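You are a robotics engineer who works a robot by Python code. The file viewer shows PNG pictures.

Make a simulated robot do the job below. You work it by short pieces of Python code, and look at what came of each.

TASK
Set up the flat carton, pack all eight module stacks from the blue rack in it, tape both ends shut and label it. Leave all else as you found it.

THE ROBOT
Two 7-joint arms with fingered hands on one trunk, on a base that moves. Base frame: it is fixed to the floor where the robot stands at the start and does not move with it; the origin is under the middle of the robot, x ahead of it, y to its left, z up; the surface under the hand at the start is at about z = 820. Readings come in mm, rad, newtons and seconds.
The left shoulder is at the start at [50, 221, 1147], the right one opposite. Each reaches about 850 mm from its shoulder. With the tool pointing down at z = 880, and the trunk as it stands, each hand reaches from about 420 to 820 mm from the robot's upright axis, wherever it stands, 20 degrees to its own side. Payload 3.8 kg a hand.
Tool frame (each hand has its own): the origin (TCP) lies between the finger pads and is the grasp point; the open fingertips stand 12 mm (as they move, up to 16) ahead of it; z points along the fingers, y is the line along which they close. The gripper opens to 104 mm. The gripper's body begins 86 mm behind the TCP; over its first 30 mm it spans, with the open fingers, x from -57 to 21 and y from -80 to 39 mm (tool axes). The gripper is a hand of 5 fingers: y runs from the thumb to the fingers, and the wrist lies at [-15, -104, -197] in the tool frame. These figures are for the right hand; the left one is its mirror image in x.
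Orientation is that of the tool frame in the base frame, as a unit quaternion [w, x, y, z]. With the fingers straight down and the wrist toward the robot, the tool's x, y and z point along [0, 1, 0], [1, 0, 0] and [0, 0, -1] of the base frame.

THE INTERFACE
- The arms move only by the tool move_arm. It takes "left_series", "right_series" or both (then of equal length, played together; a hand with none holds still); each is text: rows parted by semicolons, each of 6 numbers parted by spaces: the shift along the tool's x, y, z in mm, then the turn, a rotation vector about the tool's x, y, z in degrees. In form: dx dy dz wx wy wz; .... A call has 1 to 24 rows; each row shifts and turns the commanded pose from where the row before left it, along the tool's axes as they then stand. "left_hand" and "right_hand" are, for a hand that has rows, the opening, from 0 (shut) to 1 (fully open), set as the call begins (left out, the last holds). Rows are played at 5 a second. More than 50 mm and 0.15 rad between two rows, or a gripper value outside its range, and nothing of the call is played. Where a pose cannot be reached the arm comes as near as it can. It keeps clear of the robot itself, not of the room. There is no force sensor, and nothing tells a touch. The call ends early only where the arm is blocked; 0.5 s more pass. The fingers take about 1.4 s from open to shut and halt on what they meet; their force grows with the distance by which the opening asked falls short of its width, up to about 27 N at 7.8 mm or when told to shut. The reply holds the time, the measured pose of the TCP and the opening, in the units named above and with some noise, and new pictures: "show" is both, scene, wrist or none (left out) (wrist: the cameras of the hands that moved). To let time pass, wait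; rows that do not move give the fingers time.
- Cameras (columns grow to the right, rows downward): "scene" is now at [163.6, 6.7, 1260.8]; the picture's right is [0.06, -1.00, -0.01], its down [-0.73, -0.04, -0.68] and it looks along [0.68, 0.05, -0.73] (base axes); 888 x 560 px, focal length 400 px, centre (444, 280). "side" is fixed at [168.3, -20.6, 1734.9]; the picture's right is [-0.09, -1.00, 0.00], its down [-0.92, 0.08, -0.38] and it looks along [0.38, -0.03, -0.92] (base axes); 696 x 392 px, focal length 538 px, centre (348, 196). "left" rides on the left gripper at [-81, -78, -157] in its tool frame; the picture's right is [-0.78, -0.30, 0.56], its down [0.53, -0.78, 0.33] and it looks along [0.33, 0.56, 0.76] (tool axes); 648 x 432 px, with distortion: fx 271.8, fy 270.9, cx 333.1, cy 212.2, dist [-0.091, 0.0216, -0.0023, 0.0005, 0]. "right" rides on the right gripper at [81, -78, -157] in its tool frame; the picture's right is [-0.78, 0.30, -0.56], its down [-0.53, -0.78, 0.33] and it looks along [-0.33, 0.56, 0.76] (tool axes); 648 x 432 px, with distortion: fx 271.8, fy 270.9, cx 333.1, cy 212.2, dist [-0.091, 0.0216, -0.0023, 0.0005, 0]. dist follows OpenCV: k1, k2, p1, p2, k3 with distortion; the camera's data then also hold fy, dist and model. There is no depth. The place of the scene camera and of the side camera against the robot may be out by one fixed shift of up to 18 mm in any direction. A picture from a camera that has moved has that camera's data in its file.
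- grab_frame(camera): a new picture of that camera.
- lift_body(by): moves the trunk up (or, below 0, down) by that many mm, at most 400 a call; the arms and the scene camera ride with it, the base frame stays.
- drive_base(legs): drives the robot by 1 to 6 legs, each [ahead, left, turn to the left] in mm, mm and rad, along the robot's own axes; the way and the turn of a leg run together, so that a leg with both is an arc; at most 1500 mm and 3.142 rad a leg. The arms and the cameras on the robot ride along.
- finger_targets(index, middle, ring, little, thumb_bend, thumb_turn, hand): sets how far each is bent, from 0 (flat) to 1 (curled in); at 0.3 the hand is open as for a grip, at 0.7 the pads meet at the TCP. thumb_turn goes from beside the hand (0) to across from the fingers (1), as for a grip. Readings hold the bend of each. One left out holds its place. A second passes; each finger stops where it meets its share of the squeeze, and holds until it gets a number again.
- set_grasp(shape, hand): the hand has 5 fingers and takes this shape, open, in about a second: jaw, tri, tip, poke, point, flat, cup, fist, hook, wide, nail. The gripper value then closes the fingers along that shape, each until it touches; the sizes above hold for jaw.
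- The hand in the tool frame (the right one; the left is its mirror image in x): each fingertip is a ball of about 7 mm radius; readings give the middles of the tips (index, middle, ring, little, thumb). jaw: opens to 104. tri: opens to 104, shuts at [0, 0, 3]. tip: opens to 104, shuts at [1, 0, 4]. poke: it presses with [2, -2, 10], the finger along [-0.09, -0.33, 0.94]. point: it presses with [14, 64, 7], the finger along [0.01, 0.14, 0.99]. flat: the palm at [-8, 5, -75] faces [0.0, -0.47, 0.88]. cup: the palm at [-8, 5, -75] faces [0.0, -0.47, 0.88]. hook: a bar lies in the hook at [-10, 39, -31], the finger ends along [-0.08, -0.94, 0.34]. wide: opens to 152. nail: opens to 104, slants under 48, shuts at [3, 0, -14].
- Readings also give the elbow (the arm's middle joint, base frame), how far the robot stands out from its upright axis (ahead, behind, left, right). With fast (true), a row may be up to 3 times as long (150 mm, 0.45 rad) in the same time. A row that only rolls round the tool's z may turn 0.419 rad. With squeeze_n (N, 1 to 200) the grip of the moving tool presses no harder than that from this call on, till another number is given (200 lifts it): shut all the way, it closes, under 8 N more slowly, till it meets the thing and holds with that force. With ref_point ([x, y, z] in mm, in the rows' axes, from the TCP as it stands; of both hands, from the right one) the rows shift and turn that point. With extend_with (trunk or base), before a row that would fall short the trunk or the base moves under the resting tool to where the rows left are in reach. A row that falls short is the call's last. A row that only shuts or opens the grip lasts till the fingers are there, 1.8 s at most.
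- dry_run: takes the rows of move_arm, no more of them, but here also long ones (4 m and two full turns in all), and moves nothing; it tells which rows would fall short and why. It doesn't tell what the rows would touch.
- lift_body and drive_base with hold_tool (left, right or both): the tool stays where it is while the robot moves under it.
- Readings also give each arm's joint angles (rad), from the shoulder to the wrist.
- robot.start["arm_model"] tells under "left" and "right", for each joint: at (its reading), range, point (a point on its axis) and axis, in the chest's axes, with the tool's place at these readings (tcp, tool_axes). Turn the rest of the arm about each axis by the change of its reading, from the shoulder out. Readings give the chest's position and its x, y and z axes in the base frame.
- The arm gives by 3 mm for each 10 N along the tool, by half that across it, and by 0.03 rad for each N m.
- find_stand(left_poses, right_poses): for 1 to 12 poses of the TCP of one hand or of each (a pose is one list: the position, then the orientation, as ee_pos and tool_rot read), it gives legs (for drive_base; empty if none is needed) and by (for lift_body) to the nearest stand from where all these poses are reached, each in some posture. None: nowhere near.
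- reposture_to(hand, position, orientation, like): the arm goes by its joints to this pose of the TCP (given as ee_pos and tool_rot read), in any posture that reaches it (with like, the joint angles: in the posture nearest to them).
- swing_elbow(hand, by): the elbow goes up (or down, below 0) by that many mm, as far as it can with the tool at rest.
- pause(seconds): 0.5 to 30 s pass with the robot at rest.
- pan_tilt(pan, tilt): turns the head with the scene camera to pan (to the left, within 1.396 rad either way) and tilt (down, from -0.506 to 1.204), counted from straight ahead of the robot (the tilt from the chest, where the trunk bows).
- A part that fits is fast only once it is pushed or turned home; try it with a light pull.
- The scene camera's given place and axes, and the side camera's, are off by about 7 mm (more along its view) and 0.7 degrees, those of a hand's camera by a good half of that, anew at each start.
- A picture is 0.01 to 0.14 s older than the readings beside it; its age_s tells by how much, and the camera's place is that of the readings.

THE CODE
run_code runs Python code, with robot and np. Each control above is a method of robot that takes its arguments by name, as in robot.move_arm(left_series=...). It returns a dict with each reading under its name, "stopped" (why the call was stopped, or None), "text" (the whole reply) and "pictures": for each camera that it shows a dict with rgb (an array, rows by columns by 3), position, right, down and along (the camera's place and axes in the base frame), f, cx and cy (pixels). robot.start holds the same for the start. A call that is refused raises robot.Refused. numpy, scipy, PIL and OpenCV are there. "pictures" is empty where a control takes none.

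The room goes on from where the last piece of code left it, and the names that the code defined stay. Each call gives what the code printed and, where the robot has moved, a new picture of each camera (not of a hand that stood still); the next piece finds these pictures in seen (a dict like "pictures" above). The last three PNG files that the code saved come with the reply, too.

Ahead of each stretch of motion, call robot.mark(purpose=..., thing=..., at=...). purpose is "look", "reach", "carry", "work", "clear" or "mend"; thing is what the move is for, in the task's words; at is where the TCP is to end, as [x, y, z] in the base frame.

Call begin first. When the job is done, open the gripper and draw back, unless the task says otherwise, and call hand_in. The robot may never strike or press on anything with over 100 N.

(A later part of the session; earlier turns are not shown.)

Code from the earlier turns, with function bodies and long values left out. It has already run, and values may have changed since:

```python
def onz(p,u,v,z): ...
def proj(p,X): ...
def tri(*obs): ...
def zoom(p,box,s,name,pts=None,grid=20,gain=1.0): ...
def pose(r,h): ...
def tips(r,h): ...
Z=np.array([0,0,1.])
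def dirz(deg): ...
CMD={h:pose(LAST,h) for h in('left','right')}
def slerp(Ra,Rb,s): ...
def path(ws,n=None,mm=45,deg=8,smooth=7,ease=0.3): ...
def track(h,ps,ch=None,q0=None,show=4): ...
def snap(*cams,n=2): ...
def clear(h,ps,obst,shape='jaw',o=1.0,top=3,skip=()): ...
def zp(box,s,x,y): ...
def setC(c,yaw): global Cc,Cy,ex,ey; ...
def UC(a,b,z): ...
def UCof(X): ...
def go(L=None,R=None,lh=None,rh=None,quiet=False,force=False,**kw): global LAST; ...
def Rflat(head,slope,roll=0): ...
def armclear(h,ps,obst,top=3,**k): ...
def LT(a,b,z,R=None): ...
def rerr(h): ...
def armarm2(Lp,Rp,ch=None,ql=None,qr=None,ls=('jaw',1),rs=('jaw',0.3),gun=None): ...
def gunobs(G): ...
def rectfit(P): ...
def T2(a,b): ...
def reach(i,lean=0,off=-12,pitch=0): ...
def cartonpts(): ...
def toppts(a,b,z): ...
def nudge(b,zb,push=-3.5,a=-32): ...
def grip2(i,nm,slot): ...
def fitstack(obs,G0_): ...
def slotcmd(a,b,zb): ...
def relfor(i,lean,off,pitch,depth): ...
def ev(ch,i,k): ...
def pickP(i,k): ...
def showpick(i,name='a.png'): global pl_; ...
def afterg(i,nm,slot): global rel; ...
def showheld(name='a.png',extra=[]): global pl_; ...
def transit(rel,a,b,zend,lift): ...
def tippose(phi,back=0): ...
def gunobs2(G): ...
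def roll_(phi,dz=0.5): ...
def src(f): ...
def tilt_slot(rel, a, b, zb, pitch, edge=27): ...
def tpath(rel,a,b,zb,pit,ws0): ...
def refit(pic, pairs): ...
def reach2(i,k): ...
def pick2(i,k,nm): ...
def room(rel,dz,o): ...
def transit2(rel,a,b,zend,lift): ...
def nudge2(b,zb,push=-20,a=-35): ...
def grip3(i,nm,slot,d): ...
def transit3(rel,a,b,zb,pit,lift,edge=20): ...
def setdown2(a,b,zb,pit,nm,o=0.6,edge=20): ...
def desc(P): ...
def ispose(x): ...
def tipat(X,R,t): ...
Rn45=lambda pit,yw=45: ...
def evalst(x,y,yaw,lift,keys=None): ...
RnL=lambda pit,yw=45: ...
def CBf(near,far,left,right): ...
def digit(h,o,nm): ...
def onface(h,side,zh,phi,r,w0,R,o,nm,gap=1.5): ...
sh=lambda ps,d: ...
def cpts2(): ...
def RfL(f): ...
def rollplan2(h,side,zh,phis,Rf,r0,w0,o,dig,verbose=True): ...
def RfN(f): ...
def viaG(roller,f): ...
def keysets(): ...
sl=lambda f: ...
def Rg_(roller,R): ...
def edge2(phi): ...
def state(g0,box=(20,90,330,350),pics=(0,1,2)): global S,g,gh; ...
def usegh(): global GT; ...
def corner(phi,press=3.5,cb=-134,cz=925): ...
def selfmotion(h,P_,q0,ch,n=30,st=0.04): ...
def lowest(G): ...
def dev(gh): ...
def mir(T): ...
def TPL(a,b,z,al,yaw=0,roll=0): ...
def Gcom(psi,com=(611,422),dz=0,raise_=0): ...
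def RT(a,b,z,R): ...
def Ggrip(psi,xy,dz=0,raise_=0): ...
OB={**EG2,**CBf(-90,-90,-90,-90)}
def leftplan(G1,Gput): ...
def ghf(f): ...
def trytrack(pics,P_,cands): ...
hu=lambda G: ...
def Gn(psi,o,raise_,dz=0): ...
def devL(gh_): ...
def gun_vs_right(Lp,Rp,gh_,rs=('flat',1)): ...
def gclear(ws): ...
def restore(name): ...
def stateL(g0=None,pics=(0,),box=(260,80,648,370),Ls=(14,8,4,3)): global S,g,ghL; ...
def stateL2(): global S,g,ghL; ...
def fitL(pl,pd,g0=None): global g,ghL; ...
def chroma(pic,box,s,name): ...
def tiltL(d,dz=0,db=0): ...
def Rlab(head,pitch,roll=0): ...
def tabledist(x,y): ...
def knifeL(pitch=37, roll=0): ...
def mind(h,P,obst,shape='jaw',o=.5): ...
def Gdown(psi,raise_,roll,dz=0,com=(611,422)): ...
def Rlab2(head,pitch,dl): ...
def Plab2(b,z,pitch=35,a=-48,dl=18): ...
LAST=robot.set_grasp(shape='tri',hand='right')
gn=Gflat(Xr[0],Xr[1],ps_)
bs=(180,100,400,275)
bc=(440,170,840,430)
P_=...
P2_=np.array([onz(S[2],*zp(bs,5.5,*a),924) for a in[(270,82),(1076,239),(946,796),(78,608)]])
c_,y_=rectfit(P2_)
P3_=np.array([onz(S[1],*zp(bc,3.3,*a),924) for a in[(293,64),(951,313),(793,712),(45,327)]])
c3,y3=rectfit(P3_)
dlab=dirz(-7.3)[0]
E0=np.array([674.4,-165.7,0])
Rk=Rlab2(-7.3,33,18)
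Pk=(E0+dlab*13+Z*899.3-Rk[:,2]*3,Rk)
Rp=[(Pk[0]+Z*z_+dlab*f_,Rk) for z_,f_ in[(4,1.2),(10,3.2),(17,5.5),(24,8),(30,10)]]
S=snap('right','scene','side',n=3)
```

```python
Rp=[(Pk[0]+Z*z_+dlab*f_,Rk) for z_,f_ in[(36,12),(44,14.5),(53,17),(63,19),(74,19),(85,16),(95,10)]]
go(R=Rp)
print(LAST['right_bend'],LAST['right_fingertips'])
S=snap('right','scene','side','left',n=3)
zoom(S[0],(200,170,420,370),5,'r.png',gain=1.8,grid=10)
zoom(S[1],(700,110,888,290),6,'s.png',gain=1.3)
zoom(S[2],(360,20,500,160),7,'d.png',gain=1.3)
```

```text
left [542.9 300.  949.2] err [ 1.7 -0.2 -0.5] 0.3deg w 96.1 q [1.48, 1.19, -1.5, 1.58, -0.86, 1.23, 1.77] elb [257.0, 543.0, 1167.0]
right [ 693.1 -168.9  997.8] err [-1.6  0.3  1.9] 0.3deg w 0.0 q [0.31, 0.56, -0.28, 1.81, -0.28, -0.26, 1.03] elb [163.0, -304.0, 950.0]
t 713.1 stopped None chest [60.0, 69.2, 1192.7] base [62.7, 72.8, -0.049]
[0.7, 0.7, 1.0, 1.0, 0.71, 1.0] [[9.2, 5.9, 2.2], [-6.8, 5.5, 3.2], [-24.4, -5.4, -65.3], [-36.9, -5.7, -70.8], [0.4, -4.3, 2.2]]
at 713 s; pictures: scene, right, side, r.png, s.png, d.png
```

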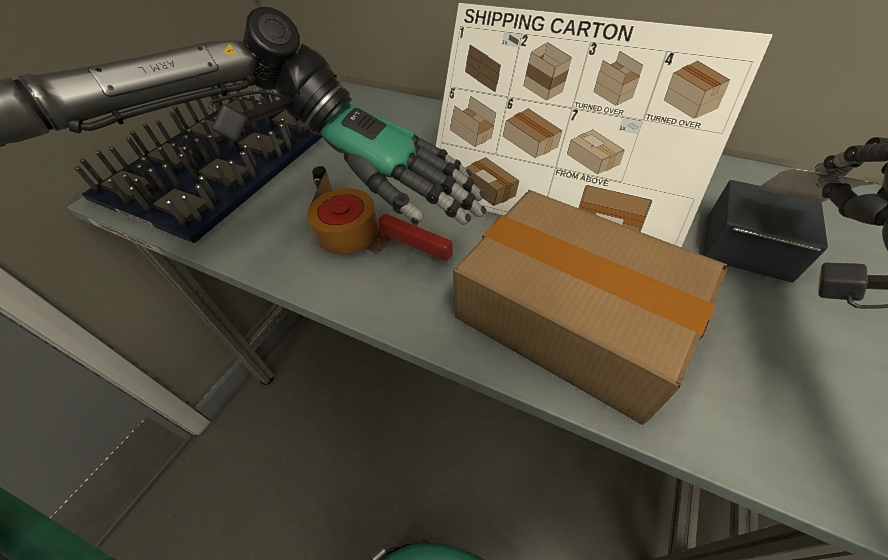

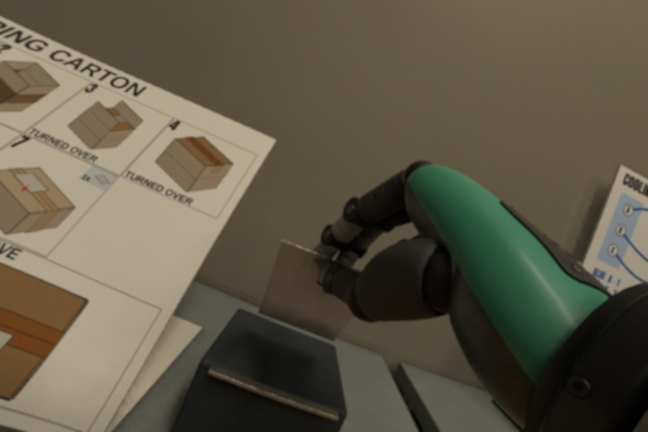

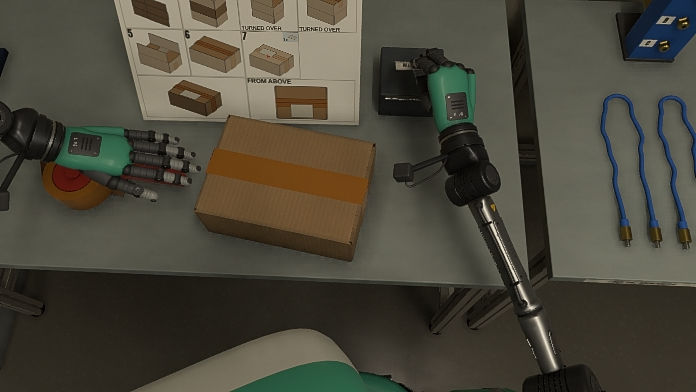

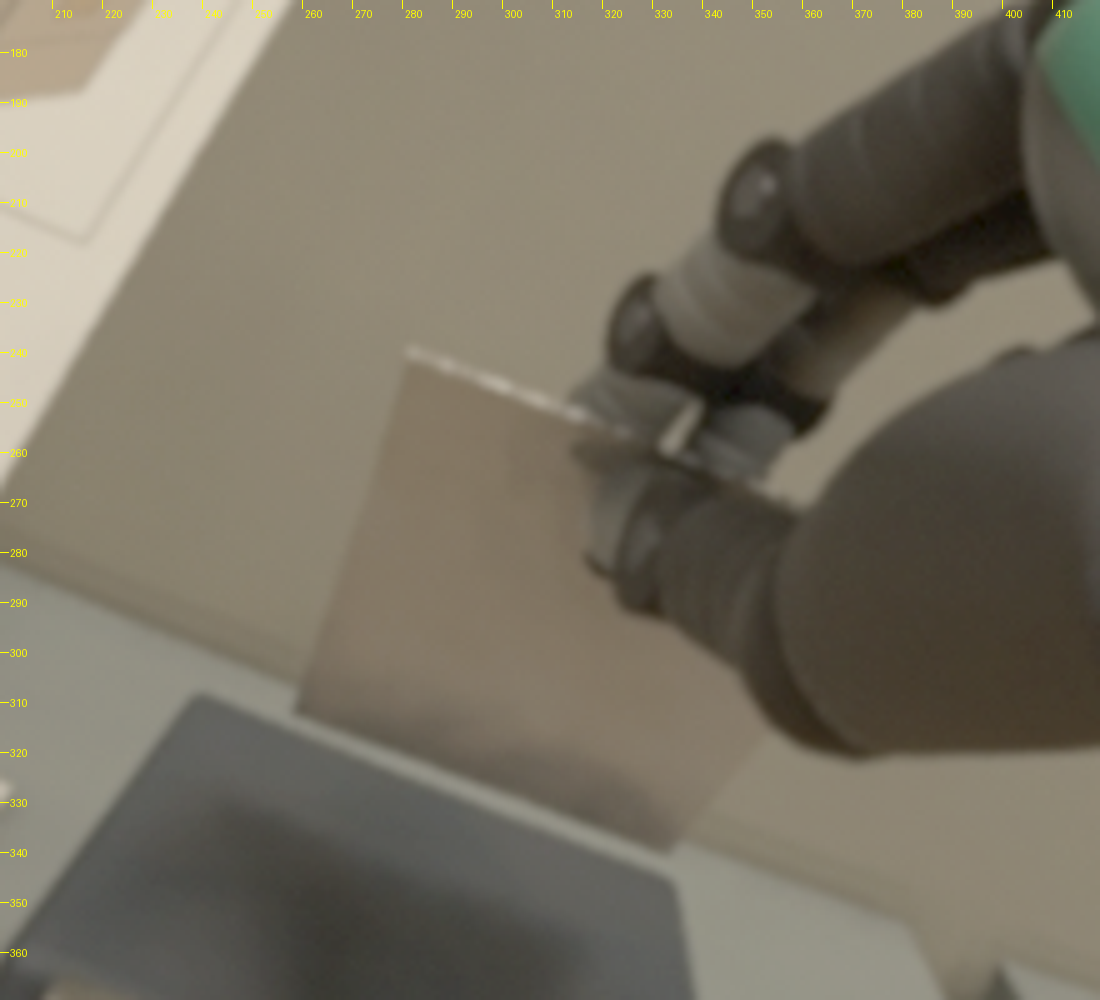

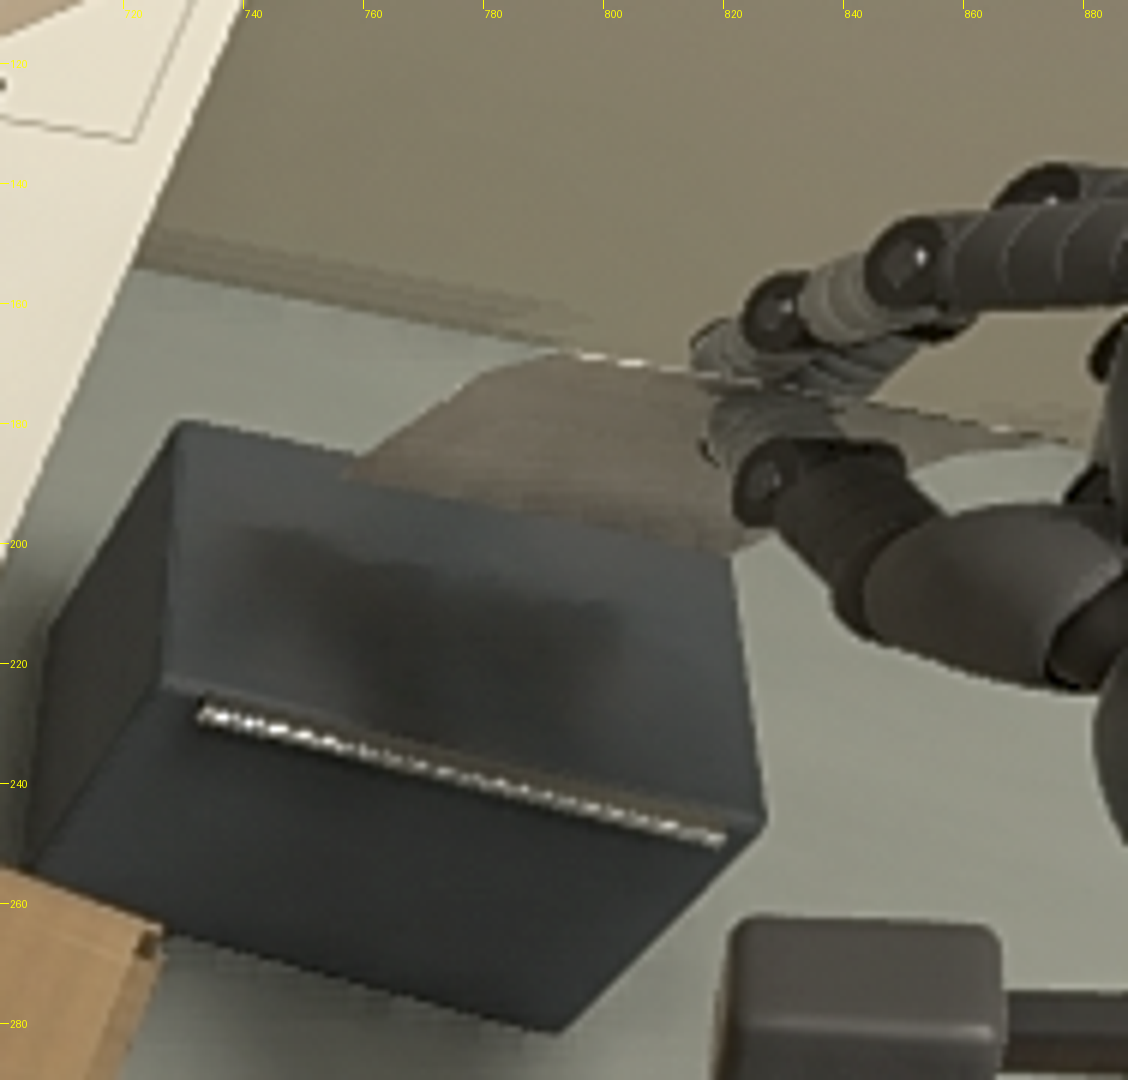

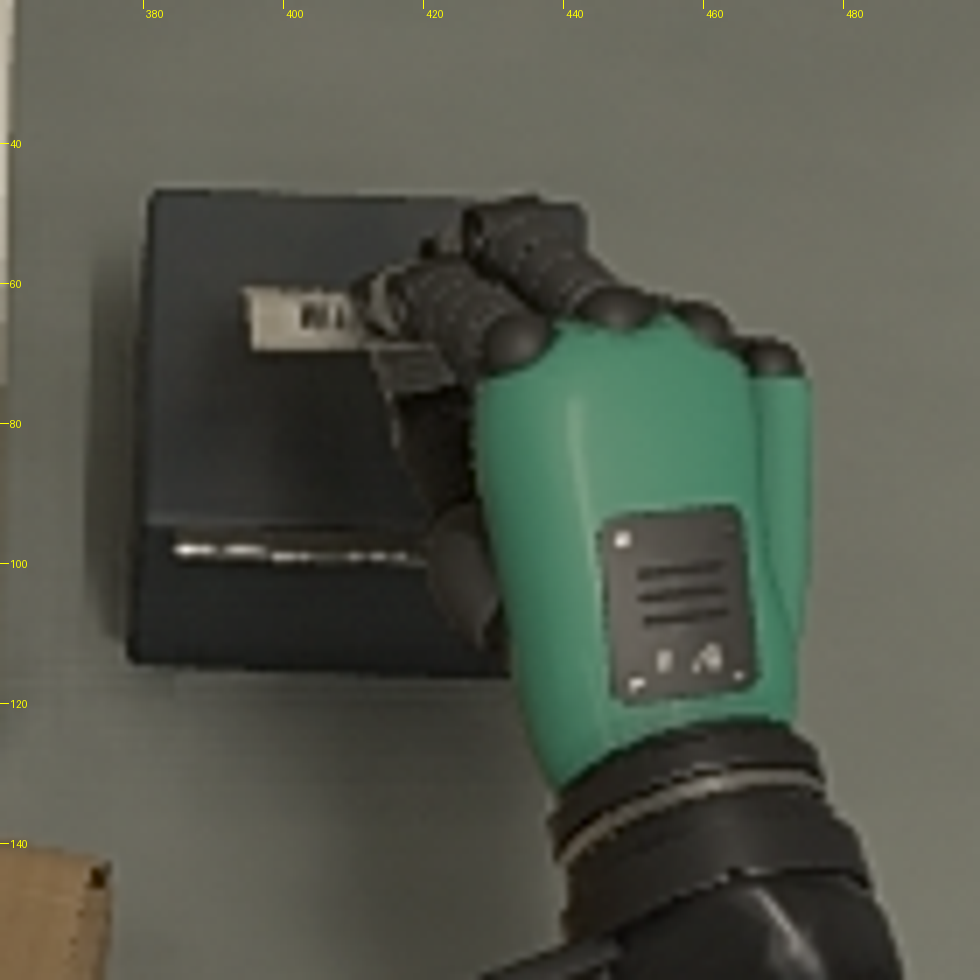

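```python
br=(200,170,420,370); bc=(700,110,888,290)
C={}
for nm,r_,s_ in[('nl',(407,349),(552,352)),('fl',(293,713),(340,478)),('fr',(672,854),(728,556))]:
    X,e=tri((S[0],*zp(br,5,*r_)),(S[1],*zp(bc,6,*s_))); C[nm]=X; print(nm,X.round(1),e)
print(tri((S[1],*zp(bc,6,552,352)),(S[2],*zp((360,20,500,160),7,251,350))))
Pn=pose(LAST,'right'); pin=Pn[0]+Pn[1][:,2]*2.5
for k,X in C.items(): d=X-pin; print(k,np.round([d@dlab,d@dirz(-7.3)[1],d[2]],1))
print(np.linalg.norm(C['fl']-C['fr']),np.linalg.norm(C['fl']-C['nl']))
```

```text
nl [ 692.6 -129.6 1001.5] [0.8, 0.8]
fl [ 766.4 -142.7  919.4] [0.3, 0.3]
fr [ 756.1 -217.4  921.2] [1.0, 1.0]
(array([ 690.1, -128.4, 1002.1]), [0.5, 0.5])
nl [-7.4 38.1  5. ]
fl [ 67.4  34.5 -77.1]
fr [ 66.7 -40.9 -75.3]
75.37539946490416 111.11797831690149
at 713 s; pictures: none, as the robot has not moved
```

```python
hd=90+Cy+0.5
def PL2(b,z,pitch=33,a=-46.0,head=None):
    R=Rlab2(hd if head is None else head,pitch,18); return (UC(a,b,z)-R[:,2]*2.5,R)
Pa=PL2(-11,925+76+16)
wr2=[CMD['right'],(np.array([640,-135,1022.]),Rlab2(10,33,18)),(np.array([560,-45,1028.]),Rlab2(45,33,18)),Pa]
Rp=path(wr2,smooth=15,mm=32,deg=6); print(len(Rp),track('right',Rp,show=4))
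Ct={k:(X-Pn[0])@Pn[1] for k,X in C.items()}
print([round(min((p+R@Ct[k])[2] for k in('fl','fr'))) for p,R in Rp])
clear('right',Rp,OB,'jaw',0,top=3); armclear('right',Rp,OB); armarm2([CMD['left']],Rp,ls=('flat',1),rs=('jaw',0))
robot.mark(purpose='carry',thing='label',at=[float(x) for x in PL2(-40,950)[0].round()])
go(R=Rp)
S=snap('right','scene','side','left',n=3)
tg=[UC(-48+da,db,925) for da in(-38.5,38.5) for db in(-56.5,56.5)]
Pn=pose(LAST,'right'); cp=[Pn[0]+Pn[1]@Ct[k] for k in Ct]
zoom(S[0],(180,190,420,400),5,'r.png',gain=1.8,pts=proj(S[0],tg+cp))
zoom(S[1],(470,190,730,400),5,'s.png',gain=1.3,pts=proj(S[1],tg+cp))
zoom(S[2],(200,130,380,270),6.5,'d.png',gain=1.3,pts=proj(S[2],tg+cp))
```

```text
right 0 [ 682.7 -161.7 1001.6] [0.31, 0.63, -0.31, 1.84, -0.22, -0.23, 1.05] e 0 0 elb [ 159. -323.  960.] wr [ 468. -224. 1014.]
right 4 [ 626.7 -119.6 1022.6] [0.35, 0.97, -0.45, 1.94, -0.01, 0.02, 1.15] e 0 0 elb [ 147. -389. 1025.] wr [ 445. -250. 1035.]
right 8 [ 574.4  -60.8 1026.8] [0.64, 1.11, -0.8, 1.9, -0.02, 0.37, 1.32] e 0 0 elb [ 171. -410. 1072.] wr [ 457. -251. 1039.]
right 12 [ 528.9   14.1 1022.7] [0.89, 0.98, -1.06, 1.8, -0.19, 0.65, 1.51] e 0 0 elb [ 218. -388. 1070.] wr [ 491. -206. 1035.]
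right 15 [ 503.    63.2 1018.3] [0.99, 0.83, -1.16, 1.7, -0.27, 0.81, 1.57] e 0 0 elb [ 255. -360. 1062.] wr [ 514. -160. 1030.]
16 (array([ 1. ,  0.8, -1.2,  1.7, -0.3,  0.8,  1.6]), np.float64(0.0003871700607860862), np.float64(0.5720019748194709))
[923, 930, 936, 941, 944, 946, 947, 948, 949, 949, 948, 946, 945, 943, 941, 940]
right clear: [((71, 'thumb', 15), 'nearF'), ((74, 'thumb', 15), 'rightF'), ((76, 'thumb', 12), 'farF')]
right arm clear: [((92, 9, 15), 'rightF'), ((92, 9, 15), 'rightW'), ((93, 9, 15), 'farF')]
arm-arm (122, 'mid', 'ring', 15)
left [542.9 300.  949.5] err [ 1.7 -0.2 -0.2] 0.3deg w 96.1 q [1.48, 1.19, -1.5, 1.58, -0.86, 1.23, 1.77] elb [257.0, 543.0, 1167.0]
right [ 502.4   63.2 1018.7] err [-0.6 -0.   0.4] 0.2deg w 0.0 q [0.98, 0.83, -1.14, 1.7, -0.28, 0.81, 1.58] elb [254.0, -362.0, 1059.0]
t 716.8 stopped None chest [60.3, 68.7, 1192.5] base [62.7, 72.9, -0.049]
at 717 s; pictures: scene, right, side, r.png, s.png, d.png
```

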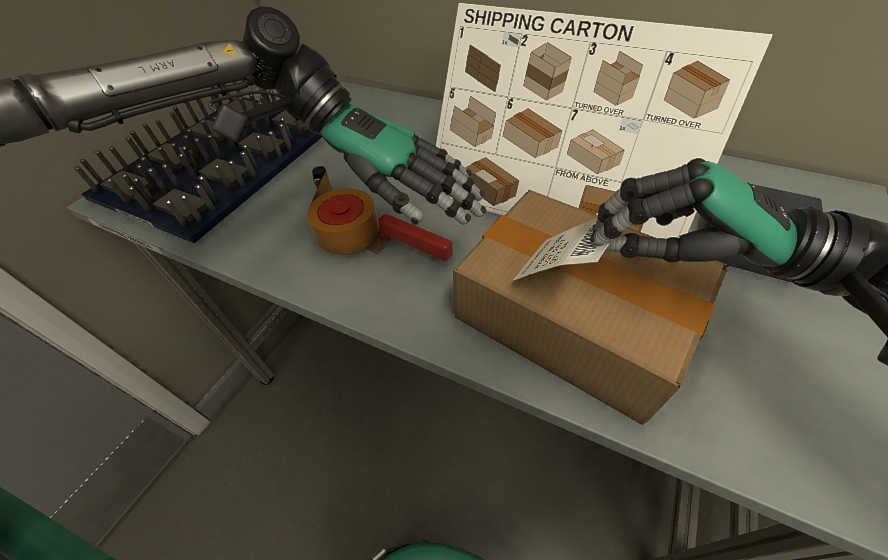

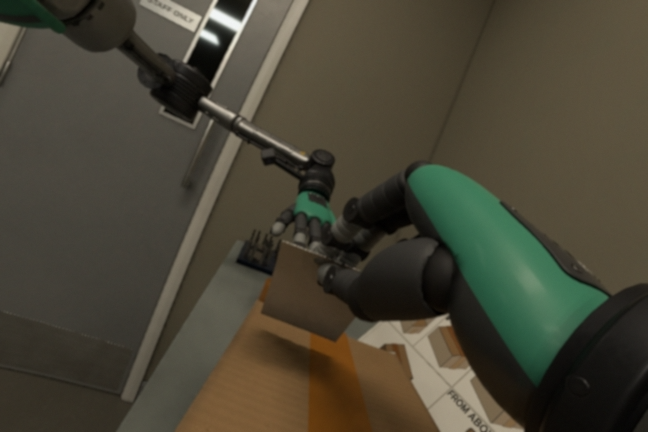

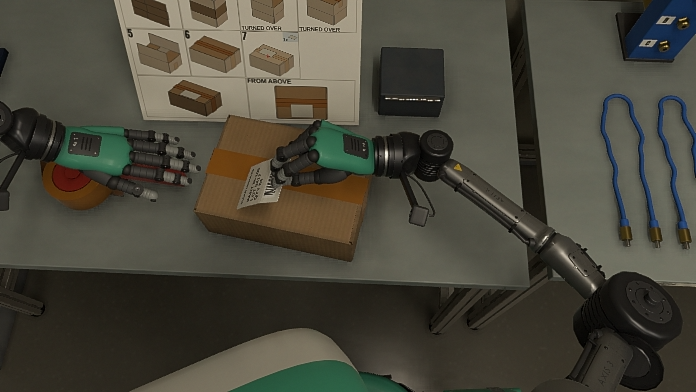

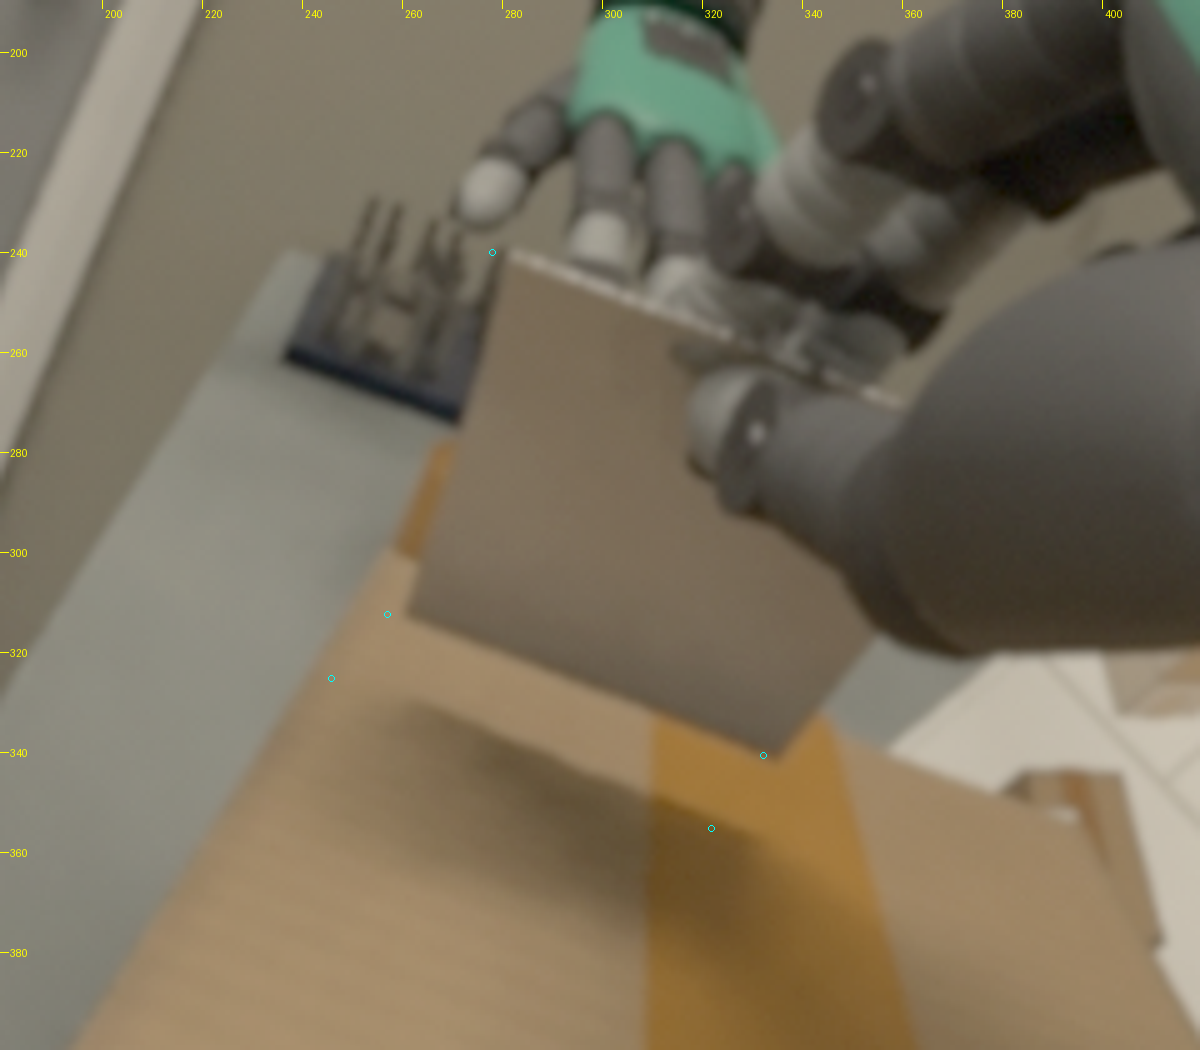

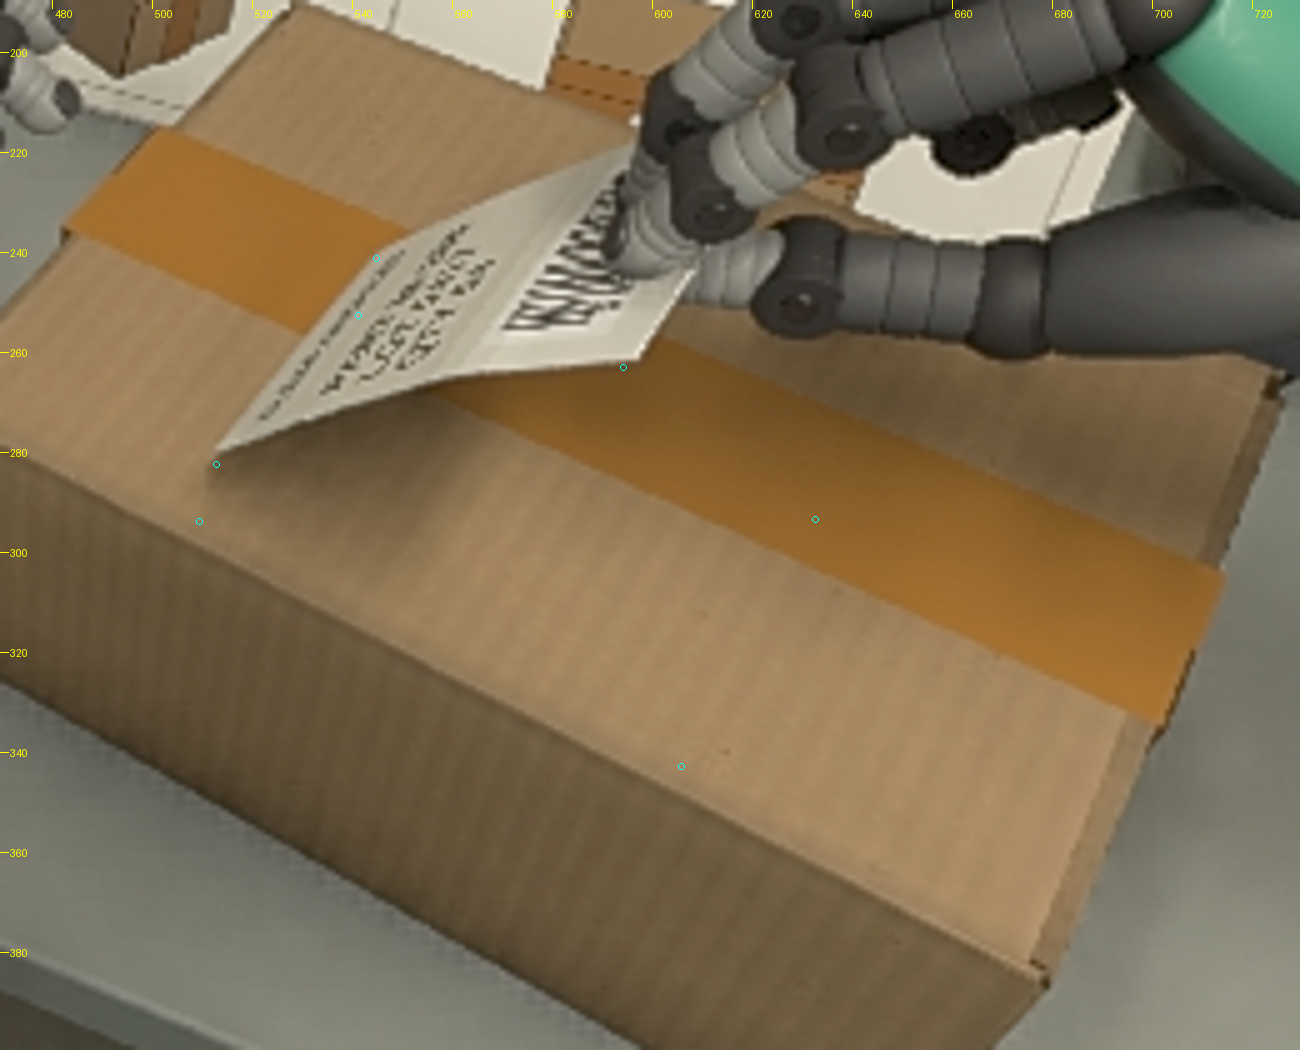

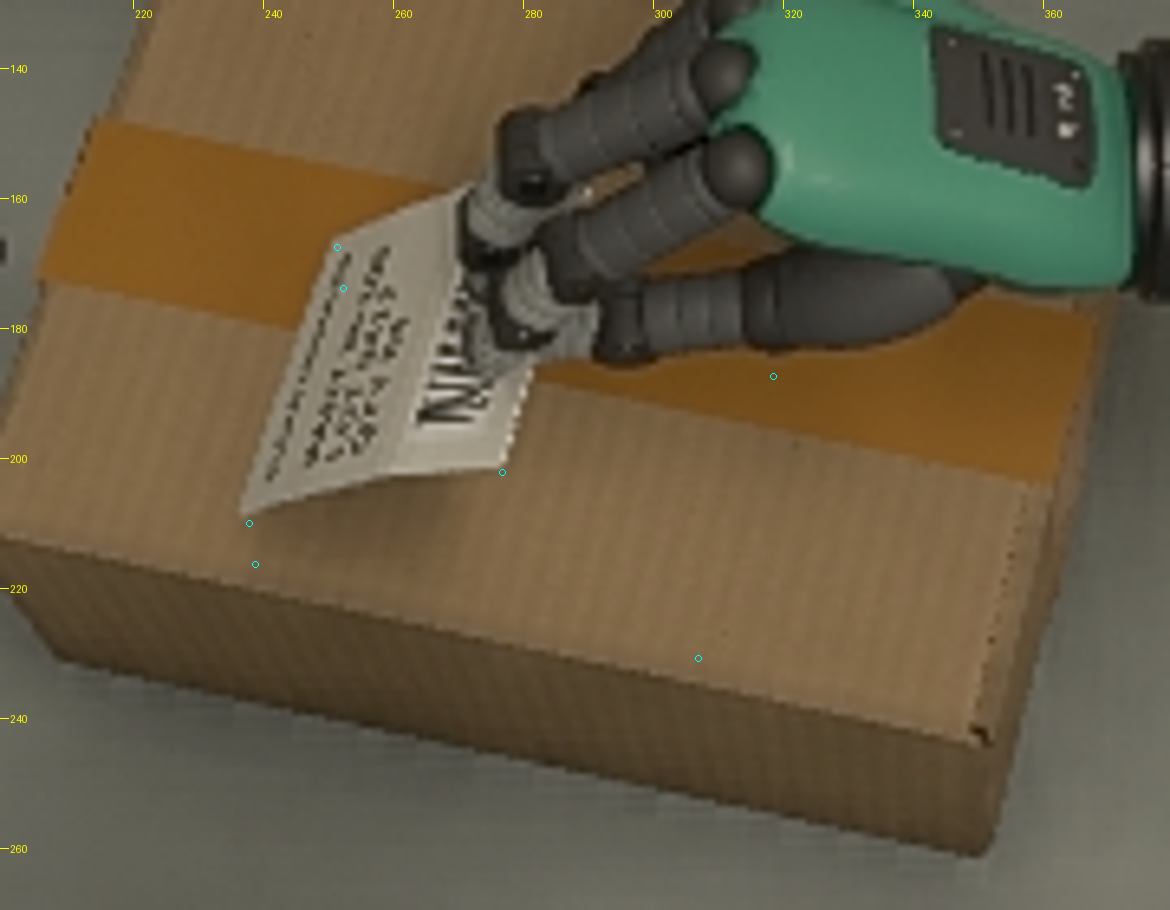

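```python
br=(180,190,420,400); bc=(470,190,730,400); bs=(200,130,380,270)
for nm,r_,c_,s_ in[('nl',(508,250),(640,357),(503,464)),('fl',(407,612),(214,452),(240,516)),('fr',(778,760),(374,250),(334,240))]:
    X,e=tri((S[0],*zp(br,5,*r_)),(S[1],*zp(bc,5,*c_)),(S[2],*zp(bs,6.5,*s_))); C[nm]=X; print(nm,UCof(X).round(1),e)
X,e=tri((S[1],*zp(bc,5,455,377)),(S[2],*zp(bs,6.5,385,476))); print('kink',UCof(X).round(1),e)
Pn=pose(LAST,'right'); print(UCof(Pn[0]+Pn[1][:,2]*2.5).round(1),[UCof(t).round(1) for t in tips(LAST,'right')])
for a in[(-92,-130.5,924),(-92,60,924)]: print(proj(S[1],[UC(*a)]))
print(UCof(onz(S[1],*zp(bc,5,1048,988),924)),UCof(onz(S[1],*zp(bc,5,200,545),924)),UCof(onz(S[2],*zp(bs,6.5,200,577),924)))
```

```text
nl [ -82.9  -19.7 1023.9] [0.3, 1.0, 1.0]
fl [-79.4  58.9 941.1] [0.8, 0.4, 1.0]
fr [ -3.4  58.  941.5] [0.5, 0.2, 0.6]
kink [ -84.1   10.4 1002. ] [1.1, 1.1]
[ -46.6  -11.2 1017.4] [array([ -55.3,  -10.7, 1024. ]), array([ -37.5,   -5.9, 1019.7]), array([  -1.4,  -59.9, 1045.1]), array([  11.7,  -62.6, 1044.3]), array([ -46.6,  -14.1, 1012.7])]
[[679.3 386.4]]
[[504.2 296.1]]
[ -92.8 -130.5  924. ] [-91.6  53.3 924. ] [-92.4  69.2 924. ]
at 717 s; pictures: none, as the robot has not moved
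```

```python
hd=90+Cy+1.8; aa=-49.5
wr=[CMD['right'],PL2(-13.4,1003,33,aa),PL2(-27.4,985.5,35,aa),PL2(-35.7,969,38,aa),PL2(-38.9,955,40,aa),PL2(-39,947,42,aa)]
Rp=path(wr,n=10,smooth=8)
RL=Rflat(-80,12,0)
Lp=path([CMD['left'],LT(-47,85,975,Rflat(-78,15,0)),LT(-47,42,948,RL)],n=10,smooth=15)
clear('right',Rp,OB,'jaw',0,top=3); armarm2(Lp,Rp,ls=('flat',1),rs=('jaw',0)); clear('left',Lp,{**OB,**gunobs(gn)},'flat',1,top=3)
print([UCof(Lp[-1][0]+RL@np.array(t)).round().tolist() for t in LAST['left_fingertips']])
go(L=Lp,R=Rp)
S=snap('right','scene','side','left',n=3)
zoom(S[1],bc,5,'s.png',gain=1.3,pts=proj(S[1],tg))
zoom(S[2],bs,6.5,'d.png',gain=1.3,pts=proj(S[2],tg))
zoom(S[0],br,5,'r.png',gain=1.8,pts=proj(S[0],tg))
```

```text
right clear: [((5, 'thumb', 9), 'nearF'), ((8, 'thumb', 9), 'rightF'), ((23, 'lit', 9), 'farF')]
arm-arm (54, 'mid', 'mid', 9)
left clear: [((14, 'mid', 9), 'nearF'), ((17, 'mid', 9), 'leftF'), ((22, 'idx', 9), 'nearW')]
[[-72.0, 49.0, 950.0], [-46.0, 41.0, 947.0], [-26.0, 54.0, 949.0], [-9.0, 82.0, 954.0], [-107.0, 88.0, 960.0]]
left [520.3 212.1 899.3] err [ 0.9 -0.8  0.5] 0.3deg w 96.1 q [1.33, 1.08, -1.51, 1.63, -0.79, 1.05, 1.68] elb [276.0, 523.0, 1139.0]
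right [490.4  38.  950.1] err [-1.1  0.3  1.5] 0.3deg w 0.0 q [0.98, 0.87, -1.24, 1.66, -0.37, 0.85, 1.6] elb [247.0, -365.0, 1065.0]
t 719.3 stopped None chest [60.2, 68.8, 1192.5] base [62.7, 72.8, -0.049]
at 719 s; pictures: scene, right, left, side, s.png, d.png, r.png
```

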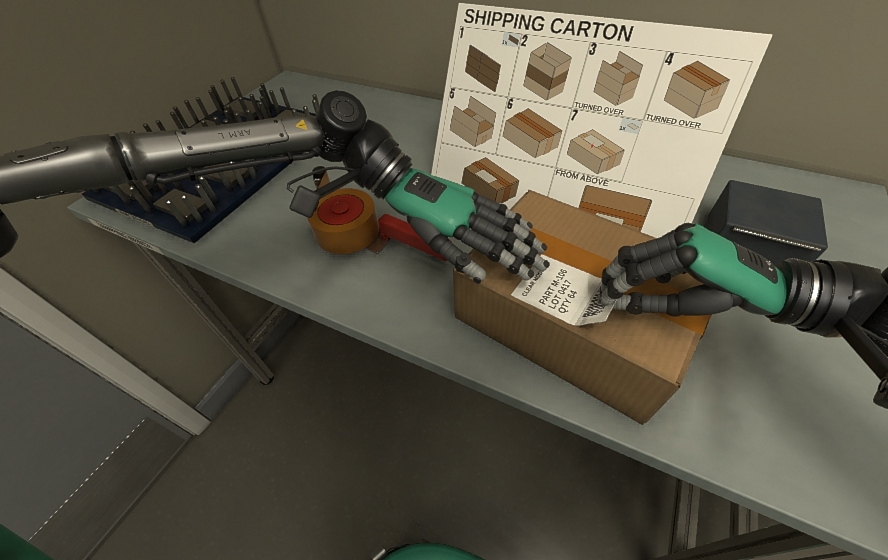

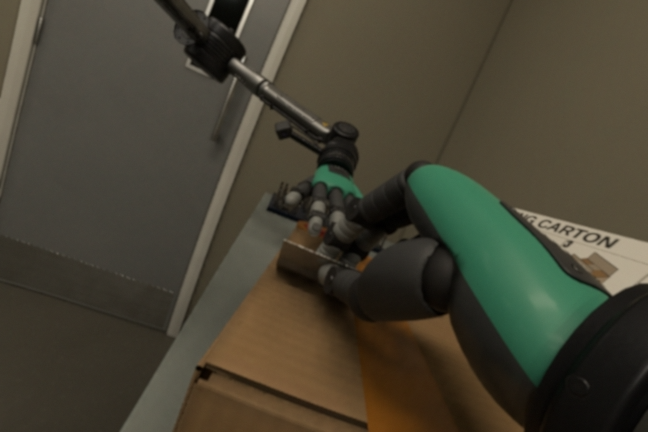

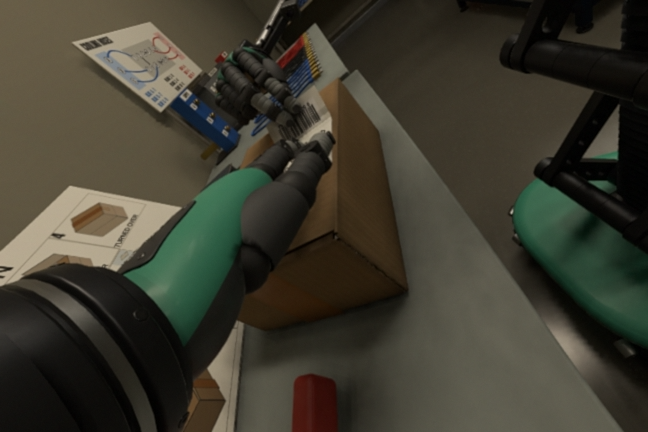

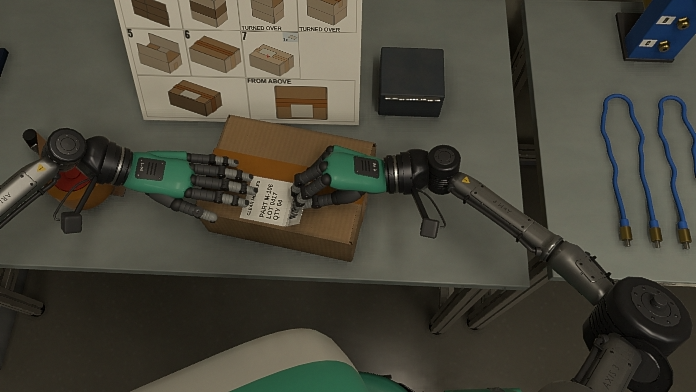

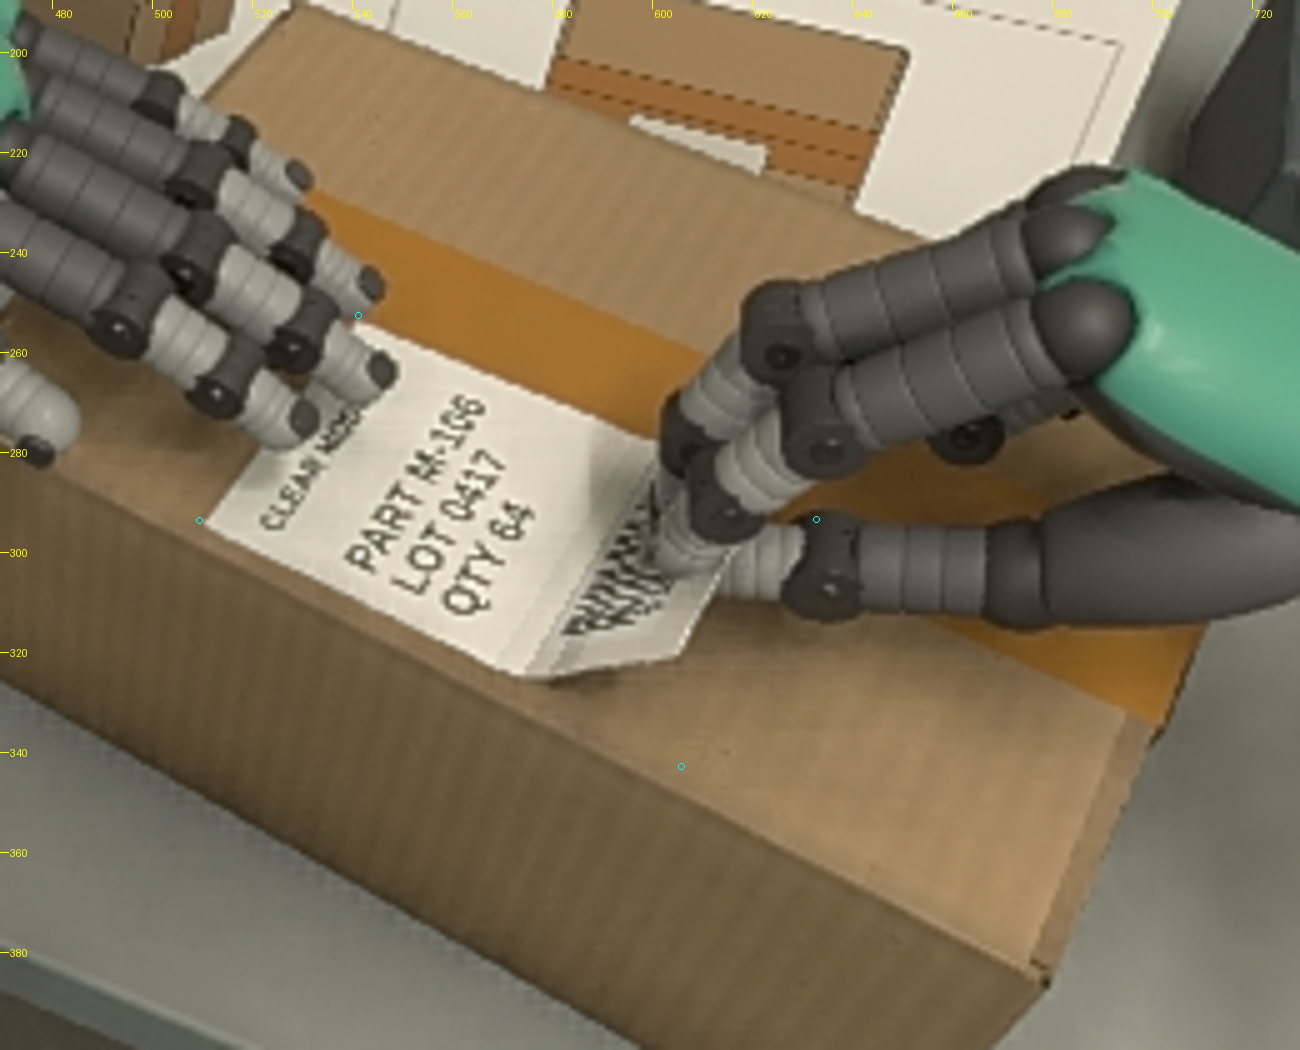

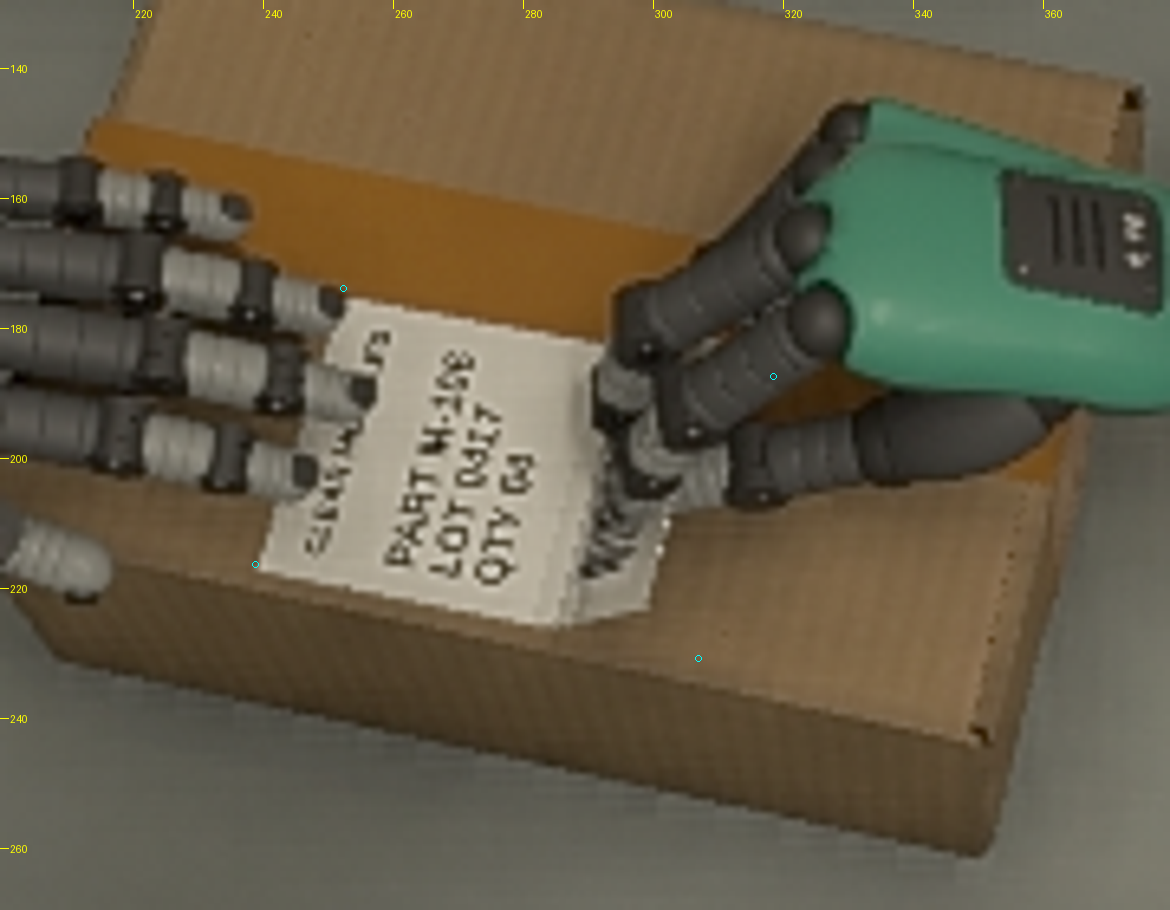

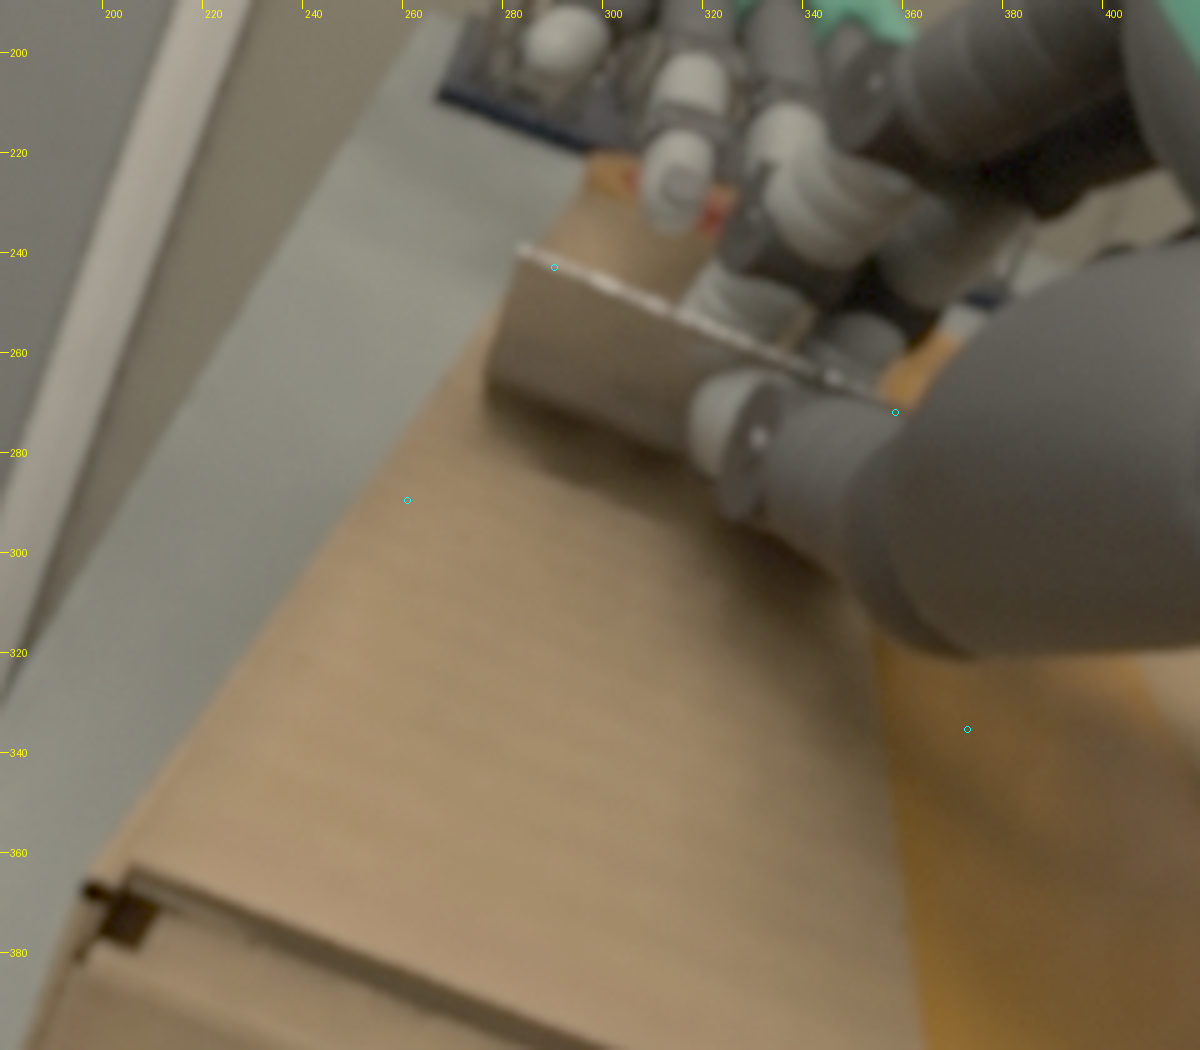

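```python
RL2=Rflat(-82,7,0)
Lp=[LT(-47,46,939,RL),LT(-47,46,932.5,slerp(RL,RL2,.3)),LT(-47,43,929.5,slerp(RL,RL2,.6)),LT(-47,37,928.5,RL2),LT(-47,32,927,RL2),LT(-47,31,924.5,RL2)]
clear('left',Lp[-1:],{**OB,**gunobs(gn)},'flat',1,top=6)
robot.mark(purpose='work',thing='label, press it on',at=[float(x) for x in Lp[-1][0].round()])
go(L=Lp); print(LAST['left_bend'],[UCof(t).round(1).tolist() for t in tips(LAST,'left')],rerr('left'))
robot.mark(purpose='clear',thing='label',at=[float(x) for x in PL2(-80,975,42,aa)[0].round()])
LAST=robot.finger_targets(hand='right',index=0.55,middle=0.55); print(LAST['right_bend'],[UCof(t).round(1).tolist() for t in tips(LAST,'right')])
S=snap('scene','side',n=3)
zoom(S[0],bc,5,'s.png',gain=1.3,pts=proj(S[0],tg))
```

```text
left clear: [((-8, 'idx', 0), 'nearF'), ((-4, 'ring', 0), 'leftF'), ((4, 'lit', 0), 'farF'), ((9, 'idx', 0), 'nearW'), ((10, 'palm', 0), 'leftW'), ((60, 'mid', 0), 'rightF')]
left [519.7 198.2 871.3] err [1.  0.5 4.2] 1.1deg w 0.0 q [1.23, 1.01, -1.48, 1.52, -0.68, 1.06, 1.51] elb [285.0, 515.0, 1114.0]
right [490.5  38.  950.2] err [-1.   0.3  1.6] 0.3deg w 0.0 q [0.98, 0.87, -1.24, 1.66, -0.37, 0.85, 1.6] elb [247.0, -365.0, 1065.0]
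t 721.0 stopped None chest [60.0, 69.0, 1192.5] base [62.8, 72.9, -0.049]
[0.0, 0.0, 0.0, 0.0, 0.7, 0.0] [[-70.0, 39.6, 931.6], [-45.8, 32.1, 931.9], [-25.0, 45.2, 931.9], [-7.2, 71.8, 932.9], [-105.1, 81.5, 936.2]] [-1.1 -0.3  0.1]
[0.63, 0.61, 1.0, 1.0, 0.72, 1.0] [[-59.0, -29.6, 963.3], [-43.1, -24.0, 959.9], [-4.9, -82.0, 983.7], [8.2, -84.6, 983.4], [-49.8, -43.3, 945.1]]
at 722 s; pictures: scene, right, left, side, s.png
```

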